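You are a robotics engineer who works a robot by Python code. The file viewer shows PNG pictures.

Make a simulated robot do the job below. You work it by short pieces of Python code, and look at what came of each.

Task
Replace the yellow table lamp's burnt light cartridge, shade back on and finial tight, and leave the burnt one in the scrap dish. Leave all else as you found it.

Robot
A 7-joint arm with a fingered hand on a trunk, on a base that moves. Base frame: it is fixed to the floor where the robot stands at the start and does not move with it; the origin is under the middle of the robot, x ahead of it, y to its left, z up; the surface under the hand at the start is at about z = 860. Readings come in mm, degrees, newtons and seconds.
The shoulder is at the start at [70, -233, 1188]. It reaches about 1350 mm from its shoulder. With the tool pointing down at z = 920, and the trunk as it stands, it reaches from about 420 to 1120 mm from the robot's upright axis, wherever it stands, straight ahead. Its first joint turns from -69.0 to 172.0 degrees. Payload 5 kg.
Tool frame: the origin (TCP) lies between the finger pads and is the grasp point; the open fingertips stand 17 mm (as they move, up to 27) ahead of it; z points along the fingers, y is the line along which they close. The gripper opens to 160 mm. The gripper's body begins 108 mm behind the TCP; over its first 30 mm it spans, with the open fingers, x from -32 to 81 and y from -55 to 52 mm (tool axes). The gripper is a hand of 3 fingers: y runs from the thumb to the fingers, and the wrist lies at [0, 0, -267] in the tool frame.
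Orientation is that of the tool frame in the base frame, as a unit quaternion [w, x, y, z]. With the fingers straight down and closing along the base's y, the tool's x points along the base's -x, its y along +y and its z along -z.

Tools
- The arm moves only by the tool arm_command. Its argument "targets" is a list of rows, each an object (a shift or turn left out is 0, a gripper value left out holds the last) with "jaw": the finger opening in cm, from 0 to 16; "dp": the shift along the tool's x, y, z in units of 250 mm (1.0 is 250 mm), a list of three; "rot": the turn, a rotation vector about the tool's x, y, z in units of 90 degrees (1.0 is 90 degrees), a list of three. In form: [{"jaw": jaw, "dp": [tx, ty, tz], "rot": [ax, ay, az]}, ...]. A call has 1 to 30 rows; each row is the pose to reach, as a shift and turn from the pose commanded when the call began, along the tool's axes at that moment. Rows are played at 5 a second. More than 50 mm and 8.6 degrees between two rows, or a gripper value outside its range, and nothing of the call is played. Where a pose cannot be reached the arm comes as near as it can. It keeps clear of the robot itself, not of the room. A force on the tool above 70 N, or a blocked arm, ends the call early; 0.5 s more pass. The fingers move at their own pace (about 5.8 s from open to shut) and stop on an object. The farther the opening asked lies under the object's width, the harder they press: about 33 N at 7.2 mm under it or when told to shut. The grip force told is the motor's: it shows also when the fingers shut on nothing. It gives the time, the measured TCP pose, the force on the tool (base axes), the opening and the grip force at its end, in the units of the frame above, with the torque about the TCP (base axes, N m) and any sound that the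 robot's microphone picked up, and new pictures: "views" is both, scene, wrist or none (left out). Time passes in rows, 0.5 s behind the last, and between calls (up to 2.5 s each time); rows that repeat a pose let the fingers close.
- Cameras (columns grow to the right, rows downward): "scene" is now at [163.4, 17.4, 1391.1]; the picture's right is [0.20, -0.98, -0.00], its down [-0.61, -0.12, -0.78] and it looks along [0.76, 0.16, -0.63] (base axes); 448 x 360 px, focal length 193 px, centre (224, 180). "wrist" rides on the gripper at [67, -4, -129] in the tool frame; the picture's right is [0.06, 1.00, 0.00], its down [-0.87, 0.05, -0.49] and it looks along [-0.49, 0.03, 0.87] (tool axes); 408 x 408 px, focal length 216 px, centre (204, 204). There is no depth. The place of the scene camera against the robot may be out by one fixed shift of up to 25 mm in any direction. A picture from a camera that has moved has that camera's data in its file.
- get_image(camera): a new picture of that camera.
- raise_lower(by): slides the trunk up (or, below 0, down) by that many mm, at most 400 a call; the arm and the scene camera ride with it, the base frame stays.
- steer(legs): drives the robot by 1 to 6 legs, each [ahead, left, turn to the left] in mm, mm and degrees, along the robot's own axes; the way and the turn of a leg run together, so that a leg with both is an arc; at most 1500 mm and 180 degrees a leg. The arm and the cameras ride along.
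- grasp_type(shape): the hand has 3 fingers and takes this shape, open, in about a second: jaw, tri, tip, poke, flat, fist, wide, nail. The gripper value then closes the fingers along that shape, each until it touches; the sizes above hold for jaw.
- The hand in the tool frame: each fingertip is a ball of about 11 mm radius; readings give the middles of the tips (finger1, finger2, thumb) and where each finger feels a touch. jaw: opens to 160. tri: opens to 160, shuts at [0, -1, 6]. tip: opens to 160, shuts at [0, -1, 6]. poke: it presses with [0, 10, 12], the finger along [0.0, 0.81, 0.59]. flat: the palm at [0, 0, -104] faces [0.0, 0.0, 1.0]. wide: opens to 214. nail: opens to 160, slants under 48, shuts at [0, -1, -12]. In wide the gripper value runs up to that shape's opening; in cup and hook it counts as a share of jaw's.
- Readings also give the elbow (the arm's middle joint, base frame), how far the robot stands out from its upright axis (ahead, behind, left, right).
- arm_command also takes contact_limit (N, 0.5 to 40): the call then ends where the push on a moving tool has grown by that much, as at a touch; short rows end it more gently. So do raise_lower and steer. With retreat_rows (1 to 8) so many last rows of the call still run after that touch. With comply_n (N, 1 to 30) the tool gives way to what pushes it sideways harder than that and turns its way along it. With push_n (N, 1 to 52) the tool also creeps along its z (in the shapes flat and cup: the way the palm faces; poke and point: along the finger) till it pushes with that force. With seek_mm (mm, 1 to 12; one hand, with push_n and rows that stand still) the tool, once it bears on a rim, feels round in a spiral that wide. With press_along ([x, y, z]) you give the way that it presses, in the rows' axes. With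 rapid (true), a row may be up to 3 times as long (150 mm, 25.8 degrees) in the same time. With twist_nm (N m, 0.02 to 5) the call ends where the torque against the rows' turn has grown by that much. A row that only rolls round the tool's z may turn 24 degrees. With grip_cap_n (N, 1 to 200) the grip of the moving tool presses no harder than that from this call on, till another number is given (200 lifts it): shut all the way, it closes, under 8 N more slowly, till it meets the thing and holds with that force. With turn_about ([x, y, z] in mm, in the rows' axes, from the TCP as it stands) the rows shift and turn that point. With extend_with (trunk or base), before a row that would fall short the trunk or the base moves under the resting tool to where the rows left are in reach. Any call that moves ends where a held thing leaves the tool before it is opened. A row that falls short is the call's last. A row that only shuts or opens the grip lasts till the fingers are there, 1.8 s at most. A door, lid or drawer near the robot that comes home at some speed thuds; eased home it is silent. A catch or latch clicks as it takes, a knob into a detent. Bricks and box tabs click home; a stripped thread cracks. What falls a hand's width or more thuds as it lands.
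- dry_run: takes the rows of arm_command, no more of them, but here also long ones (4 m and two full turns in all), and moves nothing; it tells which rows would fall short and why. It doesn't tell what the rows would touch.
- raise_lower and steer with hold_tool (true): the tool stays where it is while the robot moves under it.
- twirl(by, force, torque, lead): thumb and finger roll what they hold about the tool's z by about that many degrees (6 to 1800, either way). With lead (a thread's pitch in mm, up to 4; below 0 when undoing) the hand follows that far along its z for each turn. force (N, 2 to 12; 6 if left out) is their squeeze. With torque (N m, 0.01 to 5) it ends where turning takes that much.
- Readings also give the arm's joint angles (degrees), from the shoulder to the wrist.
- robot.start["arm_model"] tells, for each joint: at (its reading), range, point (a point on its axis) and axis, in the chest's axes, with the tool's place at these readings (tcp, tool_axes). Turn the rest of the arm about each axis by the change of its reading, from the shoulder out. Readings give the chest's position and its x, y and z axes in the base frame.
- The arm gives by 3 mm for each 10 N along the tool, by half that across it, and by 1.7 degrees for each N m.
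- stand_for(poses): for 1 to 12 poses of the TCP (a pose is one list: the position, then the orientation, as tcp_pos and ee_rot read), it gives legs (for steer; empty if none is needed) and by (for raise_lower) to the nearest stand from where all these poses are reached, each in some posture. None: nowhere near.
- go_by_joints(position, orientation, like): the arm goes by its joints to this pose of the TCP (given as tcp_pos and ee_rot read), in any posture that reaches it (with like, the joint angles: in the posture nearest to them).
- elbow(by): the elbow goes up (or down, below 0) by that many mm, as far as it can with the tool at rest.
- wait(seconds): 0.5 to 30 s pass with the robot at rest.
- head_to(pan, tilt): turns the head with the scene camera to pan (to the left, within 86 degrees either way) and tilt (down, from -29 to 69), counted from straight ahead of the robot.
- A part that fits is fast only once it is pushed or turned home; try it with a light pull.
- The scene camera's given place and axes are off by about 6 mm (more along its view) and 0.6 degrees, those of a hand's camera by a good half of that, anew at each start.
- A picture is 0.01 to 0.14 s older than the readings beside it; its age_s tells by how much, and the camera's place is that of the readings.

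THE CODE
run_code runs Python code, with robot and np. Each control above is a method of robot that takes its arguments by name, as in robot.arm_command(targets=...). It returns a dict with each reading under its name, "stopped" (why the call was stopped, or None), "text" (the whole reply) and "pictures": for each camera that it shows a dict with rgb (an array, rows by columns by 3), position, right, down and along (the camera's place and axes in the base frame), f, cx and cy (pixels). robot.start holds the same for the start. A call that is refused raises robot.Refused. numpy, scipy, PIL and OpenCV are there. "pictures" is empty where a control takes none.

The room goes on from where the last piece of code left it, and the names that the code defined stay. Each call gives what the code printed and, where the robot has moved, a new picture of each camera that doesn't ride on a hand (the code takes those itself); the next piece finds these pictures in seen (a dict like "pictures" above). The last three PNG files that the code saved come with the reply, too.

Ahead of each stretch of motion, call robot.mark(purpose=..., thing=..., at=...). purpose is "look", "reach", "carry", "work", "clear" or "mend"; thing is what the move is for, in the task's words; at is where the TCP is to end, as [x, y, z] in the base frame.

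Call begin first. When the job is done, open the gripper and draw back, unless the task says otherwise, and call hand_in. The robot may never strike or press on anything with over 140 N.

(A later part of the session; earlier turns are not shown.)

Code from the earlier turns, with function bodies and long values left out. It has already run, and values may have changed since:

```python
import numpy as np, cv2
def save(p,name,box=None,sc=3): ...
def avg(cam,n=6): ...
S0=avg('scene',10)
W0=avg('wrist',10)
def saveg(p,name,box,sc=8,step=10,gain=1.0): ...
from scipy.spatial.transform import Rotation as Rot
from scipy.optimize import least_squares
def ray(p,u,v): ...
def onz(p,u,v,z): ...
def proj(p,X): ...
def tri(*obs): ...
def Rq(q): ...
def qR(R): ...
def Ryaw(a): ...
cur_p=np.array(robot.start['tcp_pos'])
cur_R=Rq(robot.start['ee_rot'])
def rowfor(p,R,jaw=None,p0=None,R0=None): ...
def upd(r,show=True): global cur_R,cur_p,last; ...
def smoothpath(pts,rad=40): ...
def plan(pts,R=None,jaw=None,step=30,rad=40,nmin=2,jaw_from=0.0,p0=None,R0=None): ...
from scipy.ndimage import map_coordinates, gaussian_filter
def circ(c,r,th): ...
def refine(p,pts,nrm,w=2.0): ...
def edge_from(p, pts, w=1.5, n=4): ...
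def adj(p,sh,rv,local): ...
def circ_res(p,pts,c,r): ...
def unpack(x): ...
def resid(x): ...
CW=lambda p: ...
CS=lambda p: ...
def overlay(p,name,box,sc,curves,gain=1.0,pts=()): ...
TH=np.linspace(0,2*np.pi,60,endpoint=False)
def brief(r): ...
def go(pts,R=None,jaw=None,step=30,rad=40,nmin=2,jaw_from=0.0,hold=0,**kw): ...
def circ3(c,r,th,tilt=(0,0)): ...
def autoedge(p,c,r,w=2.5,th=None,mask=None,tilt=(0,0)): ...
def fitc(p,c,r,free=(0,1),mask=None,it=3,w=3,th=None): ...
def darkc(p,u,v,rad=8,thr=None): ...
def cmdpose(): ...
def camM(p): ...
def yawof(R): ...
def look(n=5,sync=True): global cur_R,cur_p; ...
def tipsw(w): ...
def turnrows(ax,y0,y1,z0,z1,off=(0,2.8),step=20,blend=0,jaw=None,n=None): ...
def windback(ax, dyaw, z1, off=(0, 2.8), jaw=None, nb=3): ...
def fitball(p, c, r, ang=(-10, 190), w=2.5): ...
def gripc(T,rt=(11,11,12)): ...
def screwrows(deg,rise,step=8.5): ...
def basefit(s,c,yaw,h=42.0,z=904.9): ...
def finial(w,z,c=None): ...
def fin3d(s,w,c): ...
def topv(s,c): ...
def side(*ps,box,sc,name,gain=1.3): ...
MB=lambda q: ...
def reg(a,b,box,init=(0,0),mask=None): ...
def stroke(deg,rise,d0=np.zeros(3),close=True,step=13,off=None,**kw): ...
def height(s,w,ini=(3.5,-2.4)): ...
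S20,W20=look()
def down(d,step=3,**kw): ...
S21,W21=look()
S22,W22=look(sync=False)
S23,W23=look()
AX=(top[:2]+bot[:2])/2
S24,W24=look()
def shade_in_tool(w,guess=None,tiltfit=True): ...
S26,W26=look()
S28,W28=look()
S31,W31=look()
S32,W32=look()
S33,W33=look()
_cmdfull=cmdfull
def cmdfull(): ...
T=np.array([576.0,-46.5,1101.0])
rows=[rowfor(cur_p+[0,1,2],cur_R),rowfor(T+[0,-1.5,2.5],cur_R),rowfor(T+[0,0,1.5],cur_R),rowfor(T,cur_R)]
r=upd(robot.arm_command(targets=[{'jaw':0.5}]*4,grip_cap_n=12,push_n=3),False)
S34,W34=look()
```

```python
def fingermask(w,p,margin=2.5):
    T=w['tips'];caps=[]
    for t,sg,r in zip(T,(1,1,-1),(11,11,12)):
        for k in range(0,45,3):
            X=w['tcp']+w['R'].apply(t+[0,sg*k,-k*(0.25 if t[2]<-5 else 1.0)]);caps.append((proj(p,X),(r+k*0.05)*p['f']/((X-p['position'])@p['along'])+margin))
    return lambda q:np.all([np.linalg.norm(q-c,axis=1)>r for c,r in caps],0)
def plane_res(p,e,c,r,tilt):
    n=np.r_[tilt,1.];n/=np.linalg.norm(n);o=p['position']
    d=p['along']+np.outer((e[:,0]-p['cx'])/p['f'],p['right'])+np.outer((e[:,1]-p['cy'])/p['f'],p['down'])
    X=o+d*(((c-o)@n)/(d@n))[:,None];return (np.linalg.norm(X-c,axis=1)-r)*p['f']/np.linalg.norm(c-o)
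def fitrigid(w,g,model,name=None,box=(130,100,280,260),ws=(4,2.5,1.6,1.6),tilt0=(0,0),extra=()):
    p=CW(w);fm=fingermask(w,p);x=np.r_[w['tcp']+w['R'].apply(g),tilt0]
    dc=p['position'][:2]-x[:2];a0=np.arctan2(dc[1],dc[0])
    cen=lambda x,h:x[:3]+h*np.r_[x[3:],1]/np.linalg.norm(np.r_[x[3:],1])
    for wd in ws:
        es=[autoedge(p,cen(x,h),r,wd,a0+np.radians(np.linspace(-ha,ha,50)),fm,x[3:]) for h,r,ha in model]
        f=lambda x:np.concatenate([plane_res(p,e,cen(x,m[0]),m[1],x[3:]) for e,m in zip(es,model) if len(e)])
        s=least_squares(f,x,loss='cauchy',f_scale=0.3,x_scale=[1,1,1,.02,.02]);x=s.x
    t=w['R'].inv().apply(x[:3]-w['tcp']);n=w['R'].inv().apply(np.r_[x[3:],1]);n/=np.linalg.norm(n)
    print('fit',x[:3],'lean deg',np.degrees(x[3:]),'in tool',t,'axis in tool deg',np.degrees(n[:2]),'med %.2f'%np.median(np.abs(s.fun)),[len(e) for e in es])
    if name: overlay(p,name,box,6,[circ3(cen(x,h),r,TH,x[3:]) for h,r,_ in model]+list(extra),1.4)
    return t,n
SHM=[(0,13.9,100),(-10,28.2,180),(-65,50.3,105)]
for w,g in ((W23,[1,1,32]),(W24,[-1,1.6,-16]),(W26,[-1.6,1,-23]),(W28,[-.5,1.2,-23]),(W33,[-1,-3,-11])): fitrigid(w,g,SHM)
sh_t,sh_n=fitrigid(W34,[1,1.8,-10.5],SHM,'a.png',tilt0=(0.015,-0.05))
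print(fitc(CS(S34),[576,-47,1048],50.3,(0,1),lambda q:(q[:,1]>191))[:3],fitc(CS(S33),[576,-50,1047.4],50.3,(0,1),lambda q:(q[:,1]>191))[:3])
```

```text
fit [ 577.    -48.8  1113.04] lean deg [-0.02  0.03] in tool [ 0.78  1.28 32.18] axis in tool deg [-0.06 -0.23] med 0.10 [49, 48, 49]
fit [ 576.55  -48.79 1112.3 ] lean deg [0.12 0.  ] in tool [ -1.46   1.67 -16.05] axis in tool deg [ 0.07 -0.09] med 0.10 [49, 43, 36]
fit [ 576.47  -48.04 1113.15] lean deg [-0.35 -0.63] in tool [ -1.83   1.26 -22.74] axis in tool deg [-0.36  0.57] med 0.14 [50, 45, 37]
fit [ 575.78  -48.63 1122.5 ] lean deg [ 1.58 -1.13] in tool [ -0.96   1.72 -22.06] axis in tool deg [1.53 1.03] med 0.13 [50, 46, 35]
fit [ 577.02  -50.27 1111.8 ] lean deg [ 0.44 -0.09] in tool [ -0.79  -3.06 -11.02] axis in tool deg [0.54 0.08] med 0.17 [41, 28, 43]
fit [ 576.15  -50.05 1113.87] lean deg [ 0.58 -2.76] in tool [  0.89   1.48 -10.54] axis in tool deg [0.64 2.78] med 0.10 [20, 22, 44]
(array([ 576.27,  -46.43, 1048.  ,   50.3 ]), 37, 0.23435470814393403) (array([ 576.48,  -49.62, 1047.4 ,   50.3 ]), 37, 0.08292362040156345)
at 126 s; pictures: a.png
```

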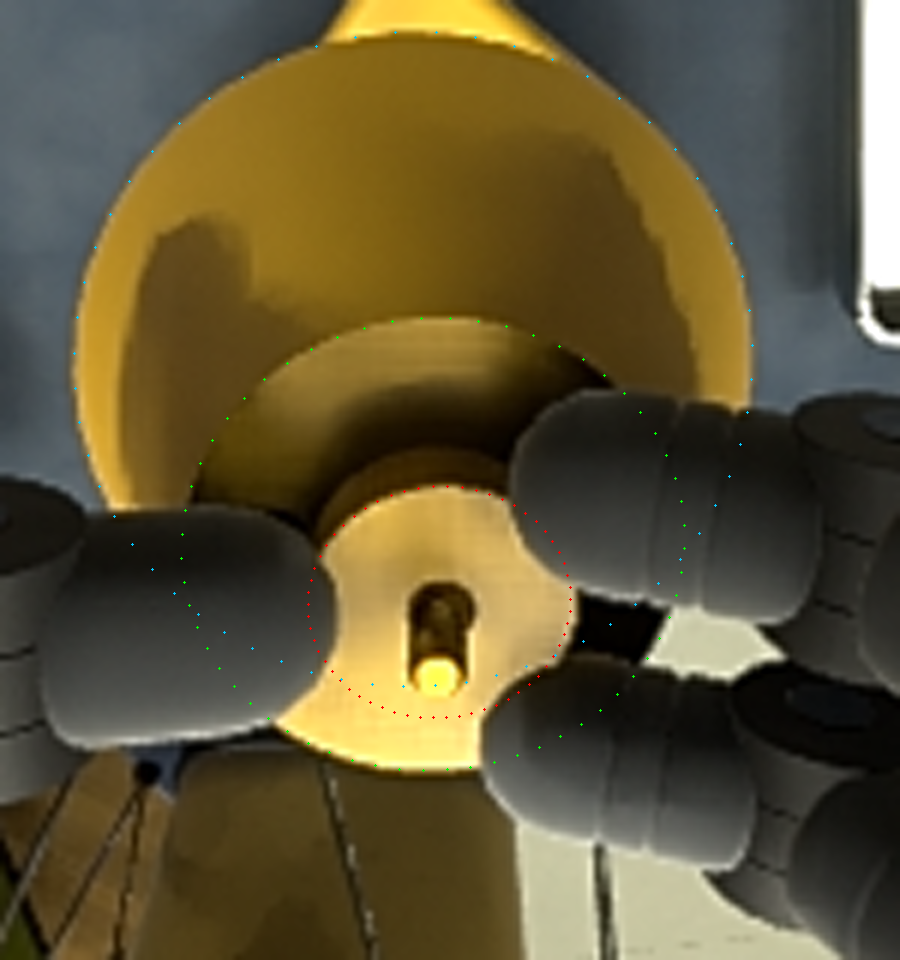

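```python
def level(n,yaw=180):
    R=Ryaw(yaw);v=R.apply(n);ax=np.cross(v,[0,0,1]);s=np.linalg.norm(ax)
    return Rot.from_rotvec(ax/s*np.arcsin(s))*R if s>1e-9 else R
cmdfull()
STUD=np.array([576.3,-49.2])
RL=level(sh_n)
at=lambda xy,z,R,t:np.r_[xy,z]-R.apply(t)
robot.mark(purpose='carry',thing='shade',at=[695,95,920])
r=upd(robot.arm_command(targets=plan([at(STUD,1116,RL,sh_t)],RL,nmin=3)),False);brief(r)
cmdfull()
r=upd(robot.arm_command(targets=[rowfor(cur_p+[0,0,k],cur_R) for k in np.arange(3,31,3)],contact_limit=3),False);brief(r)
S35,W35=look();t,n=fitrigid(W35,sh_t,SHM,'a.png')
saveg(S35,'b.png',(235,130,335,255),8,gain=1.3)
```

```text
commanded [ 576.17  -47.9  1101.35] yaw 179.9 lean [0.09 0.05] 7 res 0.5
clock: 127.3
tcp_pos: [576.1, -48.5, 1105.0]
ee_rot: [0.023, 1.0, -0.002, 0.003]
wrist_force: [-1.3, 0.2, -0.7]
wrist_torque: [0.0, 0.01, -0.02]
finger_gap: 15.9
grasp_force: 11.9
fingertips: [[14.9, 16.8, -10.7], [-15.9, 17.6, -12.0], [0.5, -21.5, -14.1]]
touch: [[9.0, 11.3, -6.5], [-8.6, 10.3, -6.0], [-1.3, -12.2, -12.2]]
joint angles: [139.4, 24.0, -113.8, 122.7, -67.0, 36.3, -84.0]
joints allow a turn about the tool's z of: [250.0, -90.0]
--
commanded [ 575.64  -48.24 1105.52] yaw -179.9 lean [ 0.63 -2.72] 7 res 0.4
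clock: 129.8
tcp_pos: [576.5, -48.5, 1136.2]
ee_rot: [0.022, 1.0, -0.001, 0.004]
wrist_force: [-0.1, -1.1, -0.8]
wrist_torque: [0.04, 0.0, 0.02]
finger_gap: 15.4
grasp_force: 12.3
fingertips: [[15.0, 16.6, -10.6], [-15.9, 17.6, -12.0], [-0.7, -21.2, -12.8]]
touch: [[8.7, 10.9, -5.3], [-9.4, 11.3, -6.3], [-1.1, -13.0, -11.8]]
joint angles: [141.3, 24.1, -112.8, 121.3, -68.6, 39.2, -85.5]
joints allow a turn about the tool's z of: [260.0, -90.0]
--
tcp by camera [ 577.62  -46.37 1135.96] read [576.5, -48.5, 1136.2] yaw 179.8 lean [ 0.37 -2.46]
fit [ 578.5   -46.9  1146.24] lean deg [0.23 0.56] in tool [  0.95   0.98 -10.24] axis in tool deg [0.61 1.9 ] med 0.10 [18, 22, 44]
at 130 s; pictures: scene, a.png, b.png
```

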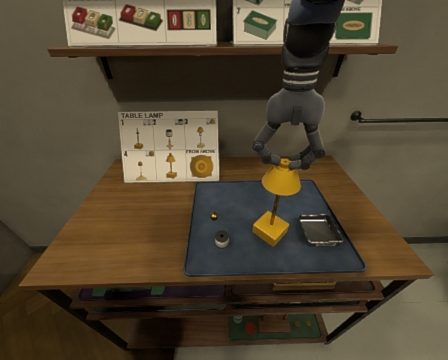

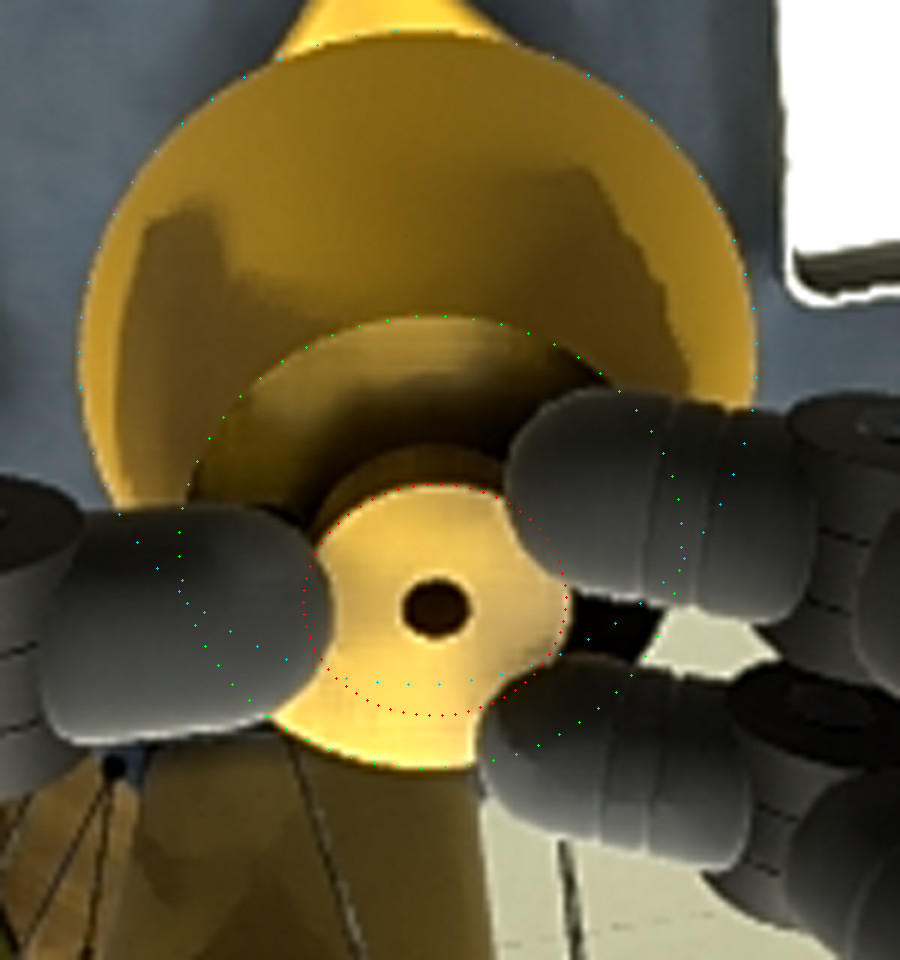

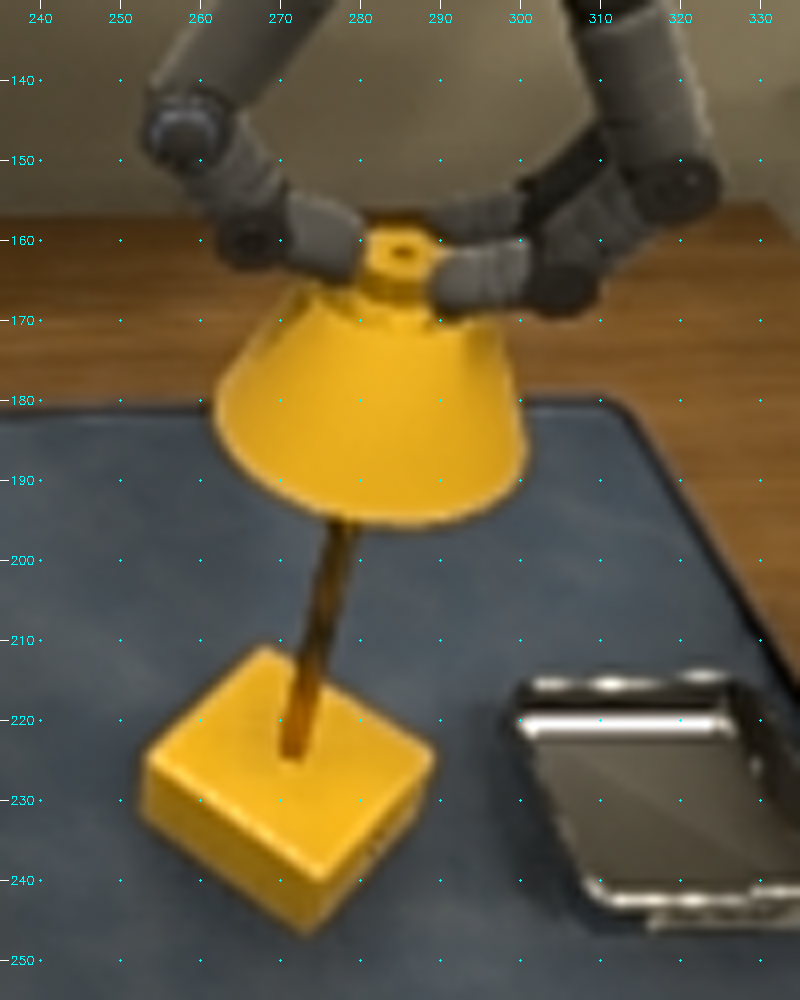

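```python
sh_t,sh_n=t,n;RL=level(sh_n)
cmdfull()
SP=np.array([690,85.])
robot.mark(purpose='carry',thing='shade',at=[690,85,920])
r=go([[576,-48,1222],[*SP,1195],[*SP,932]],RL,step=28,rad=50)
S36,W36=look(3);t,n=fitrigid(W36,sh_t,SHM)
if not r['stopped']:
    cmdfull();down(20,2.5,contact_limit=2.5)
    S37,W37=look();t,n=fitrigid(W37,sh_t,SHM,'a.png')
    saveg(S37,'b.png',(200,140,320,255),9,gain=1.3)
    save(W37,'c.png',None,2.5)
```

```text
commanded [ 575.95  -47.81 1135.65] yaw -179.9 lean [ 0.6  -2.72] 7 res 0.4
clock: 134.8
tcp_pos: [689.7, 85.9, 931.0]
ee_rot: [0.018, 1.0, -0.001, 0.004]
wrist_force: [0.3, 0.4, -0.6]
wrist_torque: [-0.03, -0.02, -0.01]
finger_gap: 14.8
grasp_force: 12.7
fingertips: [[14.7, 16.5, -12.7], [-14.5, 16.1, -11.7], [-0.6, -22.4, -13.1]]
touch: [[9.1, 10.4, -3.5], [-8.9, 8.3, -4.3], [-0.6, -12.9, -10.3]]
joint angles: [122.6, 7.5, -119.5, 105.2, -60.4, 24.5, -84.4]
joints allow a turn about the tool's z of: [260.0, -100.0]
--
tcp by camera [688.5   85.71 932.1 ] read [689.7, 85.9, 931.0] yaw 179.7 lean [ 0.36 -2.16]
fit [689.34  85.62 941.24] lean deg [-0.06  1.26] in tool [ 0.9   0.44 -9.12] axis in tool deg [0.31 0.9 ] med 0.10 [19, 22, 46]
commanded [690.14  84.29 931.51] yaw 179.9 lean [ 0.61 -1.99] 7 res 0.4
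clock: 136.7
tcp_pos: [689.6, 84.5, 920.7]
ee_rot: [0.018, 1.0, -0.001, 0.004]
wrist_force: [0.3, -1.1, 0.6]
wrist_torque: [0.01, 0.01, -0.02]
finger_gap: 15.1
grasp_force: 11.8
fingertips: [[14.7, 16.5, -12.7], [-14.5, 16.1, -11.7], [-0.6, -22.4, -13.1]]
touch: [[8.8, 9.7, -3.2], [-9.1, 9.1, -4.4], [-1.0, -12.9, -10.8]]
joint angles: [121.7, 7.5, -119.8, 105.3, -60.2, 23.6, -84.4]
joints allow a turn about the tool's z of: [260.0, -100.0]
stopped in row 7: the force on the tool changed by as much as was asked; the commanded pose now lies on the row's line, as far along as the tool got
--
tcp by camera [689.12  84.8  920.59] read [689.6, 84.5, 920.7] yaw 179.7 lean [ 0.37 -2.1 ]
fit [689.84  84.73 929.96] lean deg [-0.16  0.25] in tool [ 0.78  0.41 -9.36] axis in tool deg [0.22 1.85] med 0.12 [20, 22, 46]
at 137 s; pictures: scene, a.png, b.png, c.png
```

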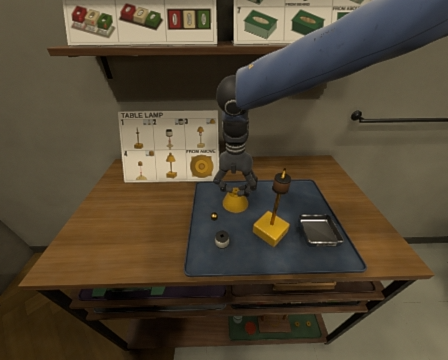

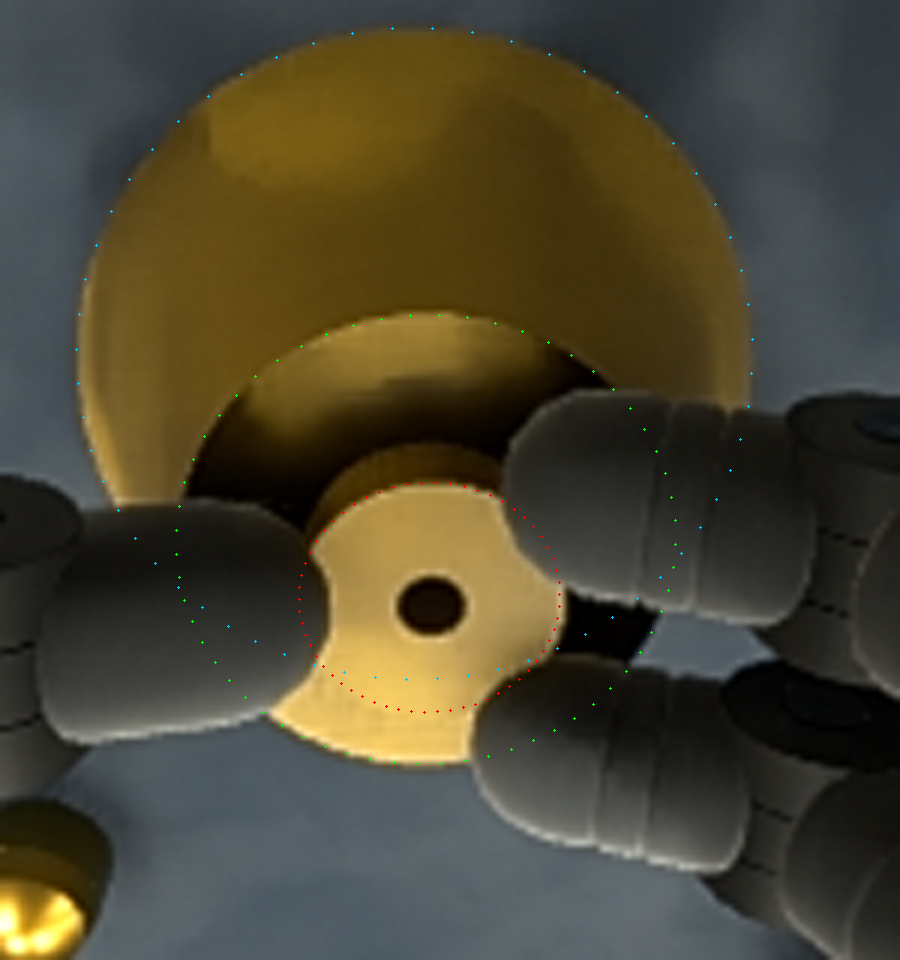

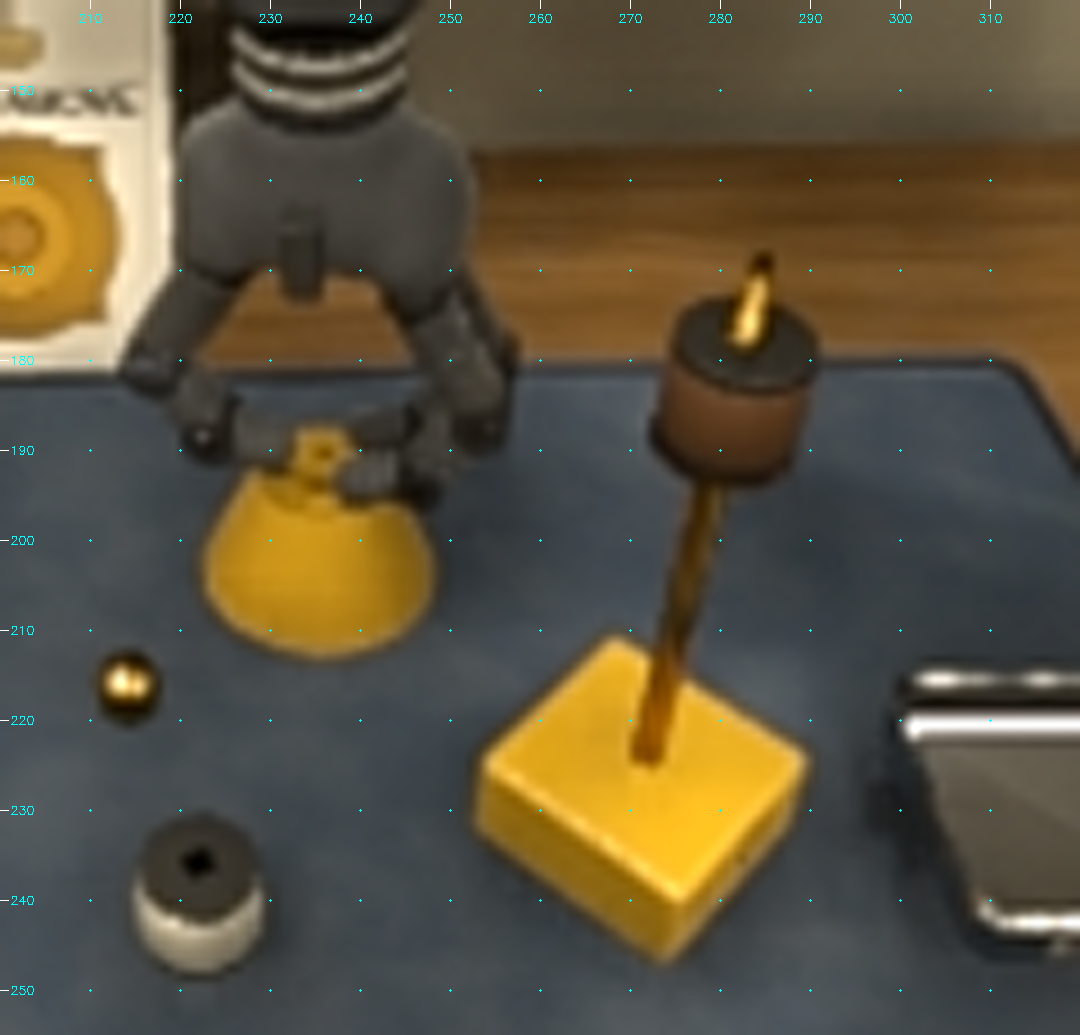

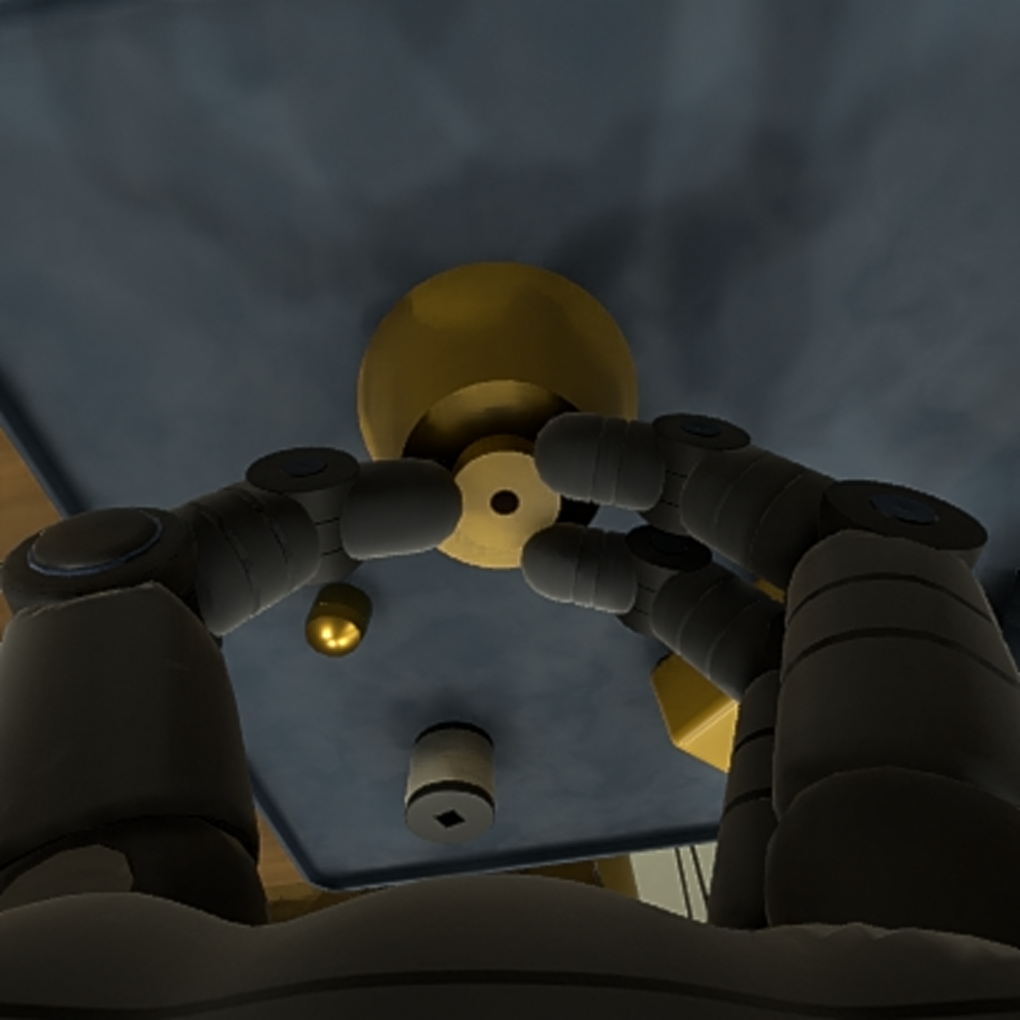

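```python
cmdfull();SH_PUT=cur_p.copy();SH_R=cur_R
robot.mark(purpose='clear',thing='shade',at=[690,85,960])
r=upd(robot.arm_command(targets=[{'jaw':3.6}]+[rowfor(cur_p+[0,0,k],cur_R) for k in (8,24,40)]),False);brief(r)
S38,W38=look(3);fitrigid(W38,[0.8,0.4,30.5],SHM)
robot.mark(purpose='reach',thing='burnt light cartridge',at=[576.3,-47.2,1090])
r=upd(robot.grasp_type(shape='tip'),False)
cur_p=SH_PUT+[0,0,40];cur_R=SH_R
go([[680,75,1175],[576.3,-47.2,1180],[576.3,-47.2,1135]],Ryaw(180),jaw=5.4,step=30,rad=70)
S39,W39=look()
saveg(W39,'a.png',(160,140,250,220),12,gain=1.4)
saveg(S39,'b.png',(255,150,315,205),16,gain=1.3)
```

```text
commanded [690.14  84.29 919.65] yaw 179.9 lean [ 0.61 -1.99] 7 res 0.4
clock: 138.9
tcp_pos: [689.5, 83.8, 960.8]
ee_rot: [0.018, 1.0, -0.002, 0.005]
wrist_force: [-0.2, -1.2, 0.1]
wrist_torque: [0.0, -0.02, -0.02]
finger_gap: 35.2
grasp_force: 0.2
fingertips: [[15.3, 27.9, -11.6], [-15.4, 27.5, -11.5], [-0.2, -31.5, -12.9]]
joint angles: [124.3, 8.2, -118.2, 105.1, -61.8, 26.5, -85.2]
joints allow a turn about the tool's z of: [260.0, -90.0]
--
tcp by camera [688.93  83.91 961.13] read [689.5, 83.8, 960.8] yaw 179.8 lean [ 0.51 -2.01]
fit [689.66  83.43 929.86] lean deg [0.1  0.16] in tool [ 0.46 -0.62 31.27] axis in tool deg [0.62 1.85] med 0.11 [50, 44, 50]
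clock: 143.7
tcp_pos: [575.8, -47.9, 1135.9]
ee_rot: [-0.002, 1.0, -0.002, 0.001]
wrist_force: [0.1, -1.2, -0.4]
wrist_torque: [0.02, 0.02, 0.01]
finger_gap: 54.7
grasp_force: 0.1
fingertips: [[15.3, 36.9, 6.2], [-15.4, 37.0, 6.0], [0.3, -39.1, 4.7]]
joint angles: [140.6, 26.3, -112.0, 121.7, -67.4, 38.9, -85.3]
joints allow a turn about the tool's z of: [260.0, -90.0]
--
tcp by camera [ 576.47  -48.63 1136.24] read [575.8, -47.9, 1135.9] yaw 179.8 lean [0.04 0.24]
at 144 s; pictures: scene, a.png, b.png
```

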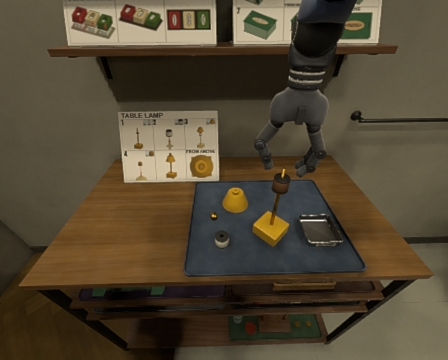

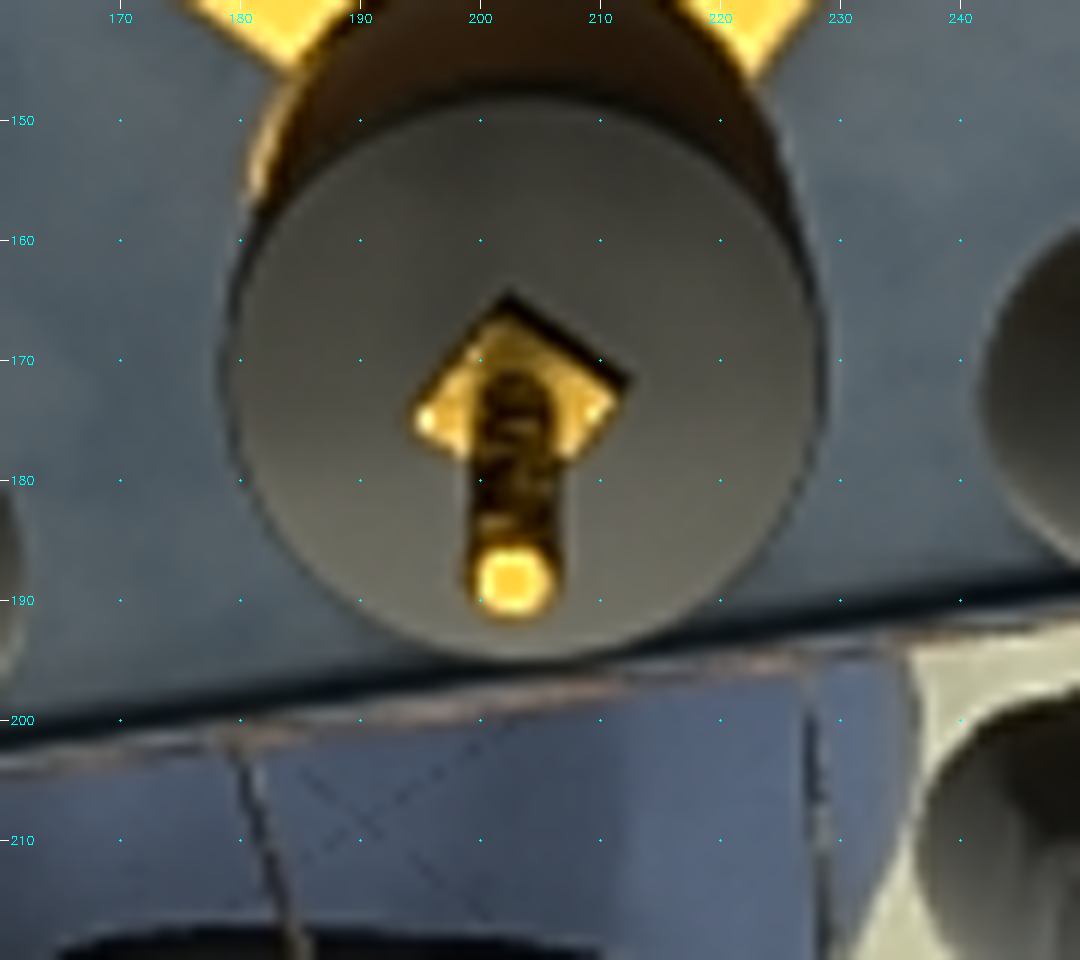

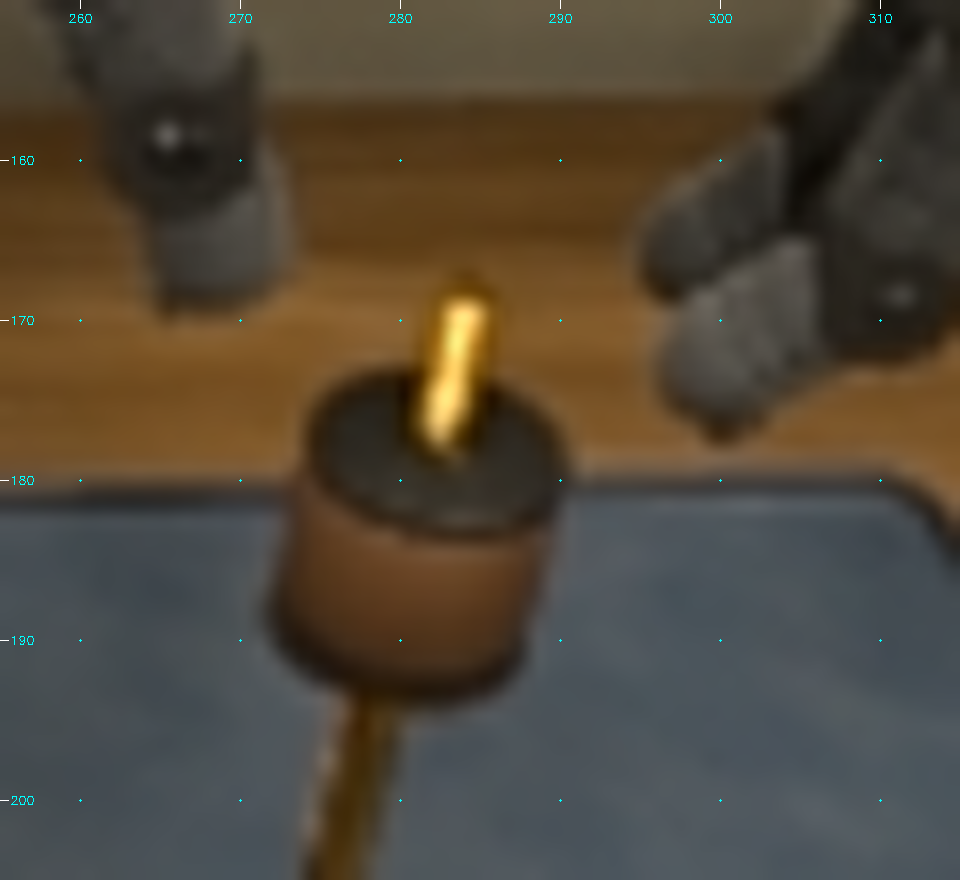

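```python
w=CW(W39)
ct=fitc(w,[576.3,-49.2,1099.5],20.3,(0,1,3))[0];print('burnt top',ct)
print('stud',tri((w,202.7,188.6),(CS(S39),284.2,168.9)),onz(w,202.7,188.6,1124.7))
def sq(c,h,yaw,n=12,lim=0.7):
    P=[];N=[]
    for k in range(4):
        a=np.radians(yaw+90*k);nv=np.array([np.cos(a),np.sin(a),0]);tv=np.array([-np.sin(a),np.cos(a),0])
        for t in np.linspace(-lim,lim,n): P.append(np.asarray(c,float)+h*nv+h*t*tv);N.append(tv)
    return np.array(P),np.array(N)
def fitsq(p,c,h,yaw,mask=None,ws=(2,1.4,1.2)):
    x=np.r_[c[:2],h,yaw].astype(float)
    for wd in ws:
        P,Tv=sq([x[0],x[1],c[2]],x[2],x[3]);q=proj(p,P);t=proj(p,P+0.1*Tv)-q;n=np.stack([t[:,1],-t[:,0]],-1);n/=np.linalg.norm(n,axis=1)[:,None]
        ok=np.ones(len(q),bool) if mask is None else mask(q)
        e=refine(p,q[ok],n[ok],wd);X=np.array([onz(p,*u,c[2])[:2] for u in e])
        def f(x):
            a=np.radians(x[3]);d=X-x[:2];return np.maximum(abs(d@[np.cos(a),np.sin(a)]),abs(d@[-np.sin(a),np.cos(a)]))-x[2]
        x=least_squares(f,x,loss='cauchy',f_scale=0.25).x
    return x
c=np.array([onz(w,u,v,1099.5) for u,v in[(193.9,175.3),(202.3,164.3),(212.9,171.7)]]);print(c,np.degrees(np.arctan2(*np.diff(c,axis=0)[:,[1,0]].T)),np.linalg.norm(np.diff(c,axis=0),axis=1))
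for W in (W20,W21,W22,W37,W38):
    p=CW(W)
    try:
        cc=onz(p,*darkc(W,*proj(p,[507,101,902.7]),rad=9),902.7)
        y0=min(range(0,90,10),key=lambda y:map_coordinates(p['rgb'].mean(2),(proj(p,sq(cc,4.3,y,lim=1)[0])-0.5).T[::-1],order=1).mean())
        print('new',fitsq(p,cc,5.3,y0),fitc(p,cc,20.3,(0,1,3))[0])
    except Exception as e: print(e)
cmdfull()
T=np.array([576.4,-47.2,1092])
robot.mark(purpose='reach',thing='burnt light cartridge',at=T.tolist())
rows=plan([T],Ryaw(180),jaw=5.0,step=18)
rows+=[dict(rows[-1],jaw=2.0)]*3
r=upd(robot.arm_command(targets=rows,grip_cap_n=10),False);brief(r)
S40,W40=look();print(gripc(last['fingertips']))
saveg(W40,'a.png',(140,140,270,260),8,gain=1.4)
```

```text
burnt top [ 577.99  -50.68 1099.5    20.39]
stud (array([ 576.33,  -49.1 , 1125.84]), [0.6, 0.6]) [ 575.69  -49.72 1124.7 ]
[[ 575.44  -42.32 1099.5 ]
 [ 585.26  -48.83 1099.5 ]
 [ 579.37  -57.81 1099.5 ]] [ -33.52 -123.26] [11.79 10.74]
new [506.18 100.35   5.25  32.18] [506.27 100.31 902.7   20.82]
new [508.74 101.14   5.15  32.18] [508.95 101.52 902.7   20.31]
new [506.65 100.77   5.25  31.67] [506.91 100.6  902.7   20.68]
new [507.14 101.17   5.14  33.41] [507.72 101.25 902.7   20.78]
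new [507.02  99.98   5.01  33.32] [507.44  99.82 902.7   20.5 ]
commanded [ 575.59  -47.05 1135.49] yaw -180.0 lean [-0.01  0.03] 7 res 0.5
clock: 146.2
tcp_pos: [576.0, -47.8, 1092.3]
ee_rot: [-0.002, 1.0, -0.002, 0.001]
wrist_force: [-0.1, -0.1, -0.1]
mean force: [-0.39, 0.58, -0.21]
wrist_torque: [0.02, 0.02, -0.02]
finger_gap: 34.4
grasp_force: 10.5
fingertips: [[14.7, 26.9, 6.3], [-15.0, 26.7, 6.4], [0.0, -27.6, 4.5]]
touch: [[10.6, 19.8, 5.8], [-9.6, 20.1, 6.1], [-0.2, -18.9, 3.8]]
joint angles: [137.1, 26.4, -112.5, 123.7, -66.1, 34.4, -83.4]
joints allow a turn about the tool's z of: [250.0, -90.0]
--
tcp by camera [ 576.75  -47.46 1092.3 ] read [576.0, -47.8, 1092.3] yaw 179.7 lean [0.07 0.32]
[ 0.02  2.17 17.77]
at 146 s; pictures: scene, a.png
```

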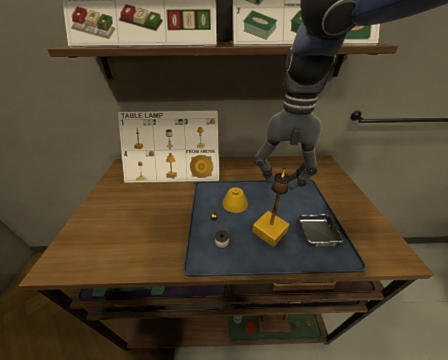

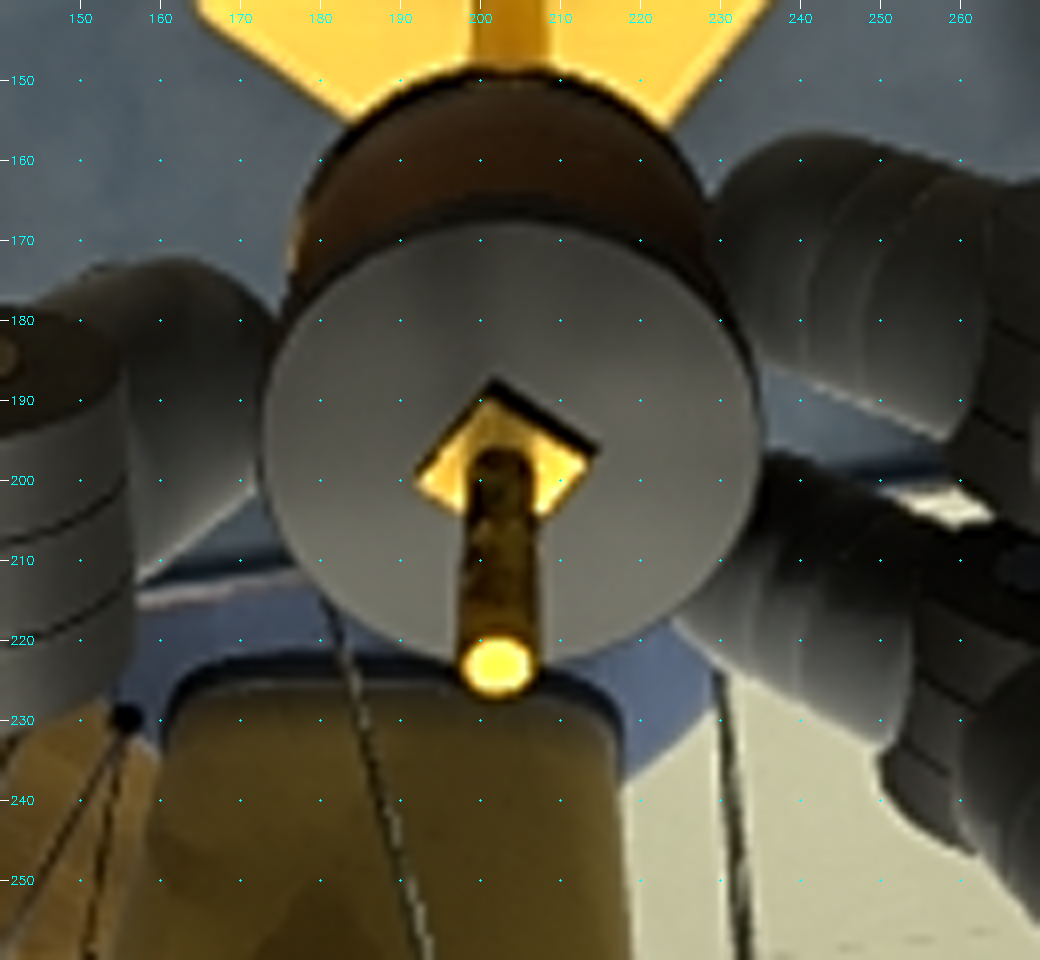

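```python
c=np.array([tri((CW(W0),*a),(CS(S0),*b))[0] for a,b in (((122.3,40.5),(343.5,241.5)),((178,29),(308.5,242.7)),((189,95),(298.5,215.5)),((139,103.5),(327,214)))]);print(c,c.mean(0))
c=np.array([onz(CW(W0),u,v,887) for u,v in((122.3,40.5),(178,29),(189,95),(139,103.5))]);DISH=c.mean(0);print(DISH)
print(fitc(CW(W40),[576.8,-49.6,1099.5],20.5,(0,1,2))[0])
cmdfull()
robot.mark(purpose='carry',thing='burnt light cartridge',at=[DISH[0],DISH[1],898])
r=upd(robot.arm_command(targets=[rowfor(cur_p+[0,0.3,k],cur_R) for k in (2,5,9,14,19,24,29,34,39,44)],contact_limit=4),False);brief(r)
S41,W41=look(3);print(basefit(S41,AX,54))
saveg(W41,'a.png',(140,140,270,260),8,gain=1.4)
if not r['stopped']:
    cmdfull()
    go([[576.3,-47,1205],[DISH[0],DISH[1]+2,1170],[DISH[0],DISH[1]+2,912]],Ryaw(180),step=32,rad=35)
    S42,W42=look()
    save(W42,'b.png',None,2.5)
    saveg(S42,'c.png',(245,150,365,265),9,gain=1.3)
```

```text
[[ 562.44 -267.82  888.71]
 [ 539.92 -163.82  886.54]
 [ 646.35 -143.36  886.73]
 [ 668.53 -244.37  889.51]] [ 604.31 -204.84  887.87]
[ 604.15 -205.87  887.  ]
[ 577.5   -49.21 1097.26   20.5 ]
commanded [ 576.74  -47.26 1091.87] yaw -179.9 lean [-0.01  0.01] 7 res 0.5
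clock: 148.7
tcp_pos: [576.4, -48.6, 1136.6]
ee_rot: [0.0, 1.0, -0.002, 0.002]
wrist_force: [0.6, 0.3, -0.4]
wrist_torque: [-0.01, 0.0, 0.01]
finger_gap: 34.2
grasp_force: 10.1
fingertips: [[14.7, 26.9, 6.3], [-15.0, 26.7, 6.4], [-0.3, -28.2, 4.9]]
touch: [[10.9, 20.4, 6.0], [-10.4, 20.2, 5.6], [-0.5, -19.1, 3.8]]
joint angles: [140.5, 26.1, -111.8, 121.5, -67.9, 38.9, -85.5]
joints allow a turn about the tool's z of: [260.0, -90.0]
--
tcp by camera [ 576.48  -47.86 1136.25] read [576.4, -48.6, 1136.6] yaw 179.8 lean [ 0.22 -0.08]
[577.04 -48.45  53.99]
commanded [ 576.86  -47.15 1135.66] yaw -180.0 lean [-0.01 -0.08] 7 res 0.5
clock: 153.0
tcp_pos: [603.8, -204.3, 910.8]
ee_rot: [0.0, 1.0, -0.002, 0.001]
wrist_force: [-0.9, 0.3, -0.6]
wrist_torque: [0.02, 0.02, 0.0]
finger_gap: 34.2
grasp_force: 9.7
fingertips: [[14.7, 26.9, 6.3], [-15.0, 26.7, 6.4], [-0.2, -28.0, 4.2]]
touch: [[10.9, 19.7, 6.5], [-10.6, 20.5, 5.9], [0.8, -19.4, 3.9]]
joint angles: [125.3, 40.1, -124.3, 128.2, -66.3, 14.3, -96.7]
joints allow a turn about the tool's z of: [270.0, -70.0]
--
tcp by camera [ 603.53 -204.49  911.19] read [603.8, -204.3, 910.8] yaw 179.9 lean [ 0.1  -0.09]
at 153 s; pictures: scene, a.png, b.png, c.png
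```

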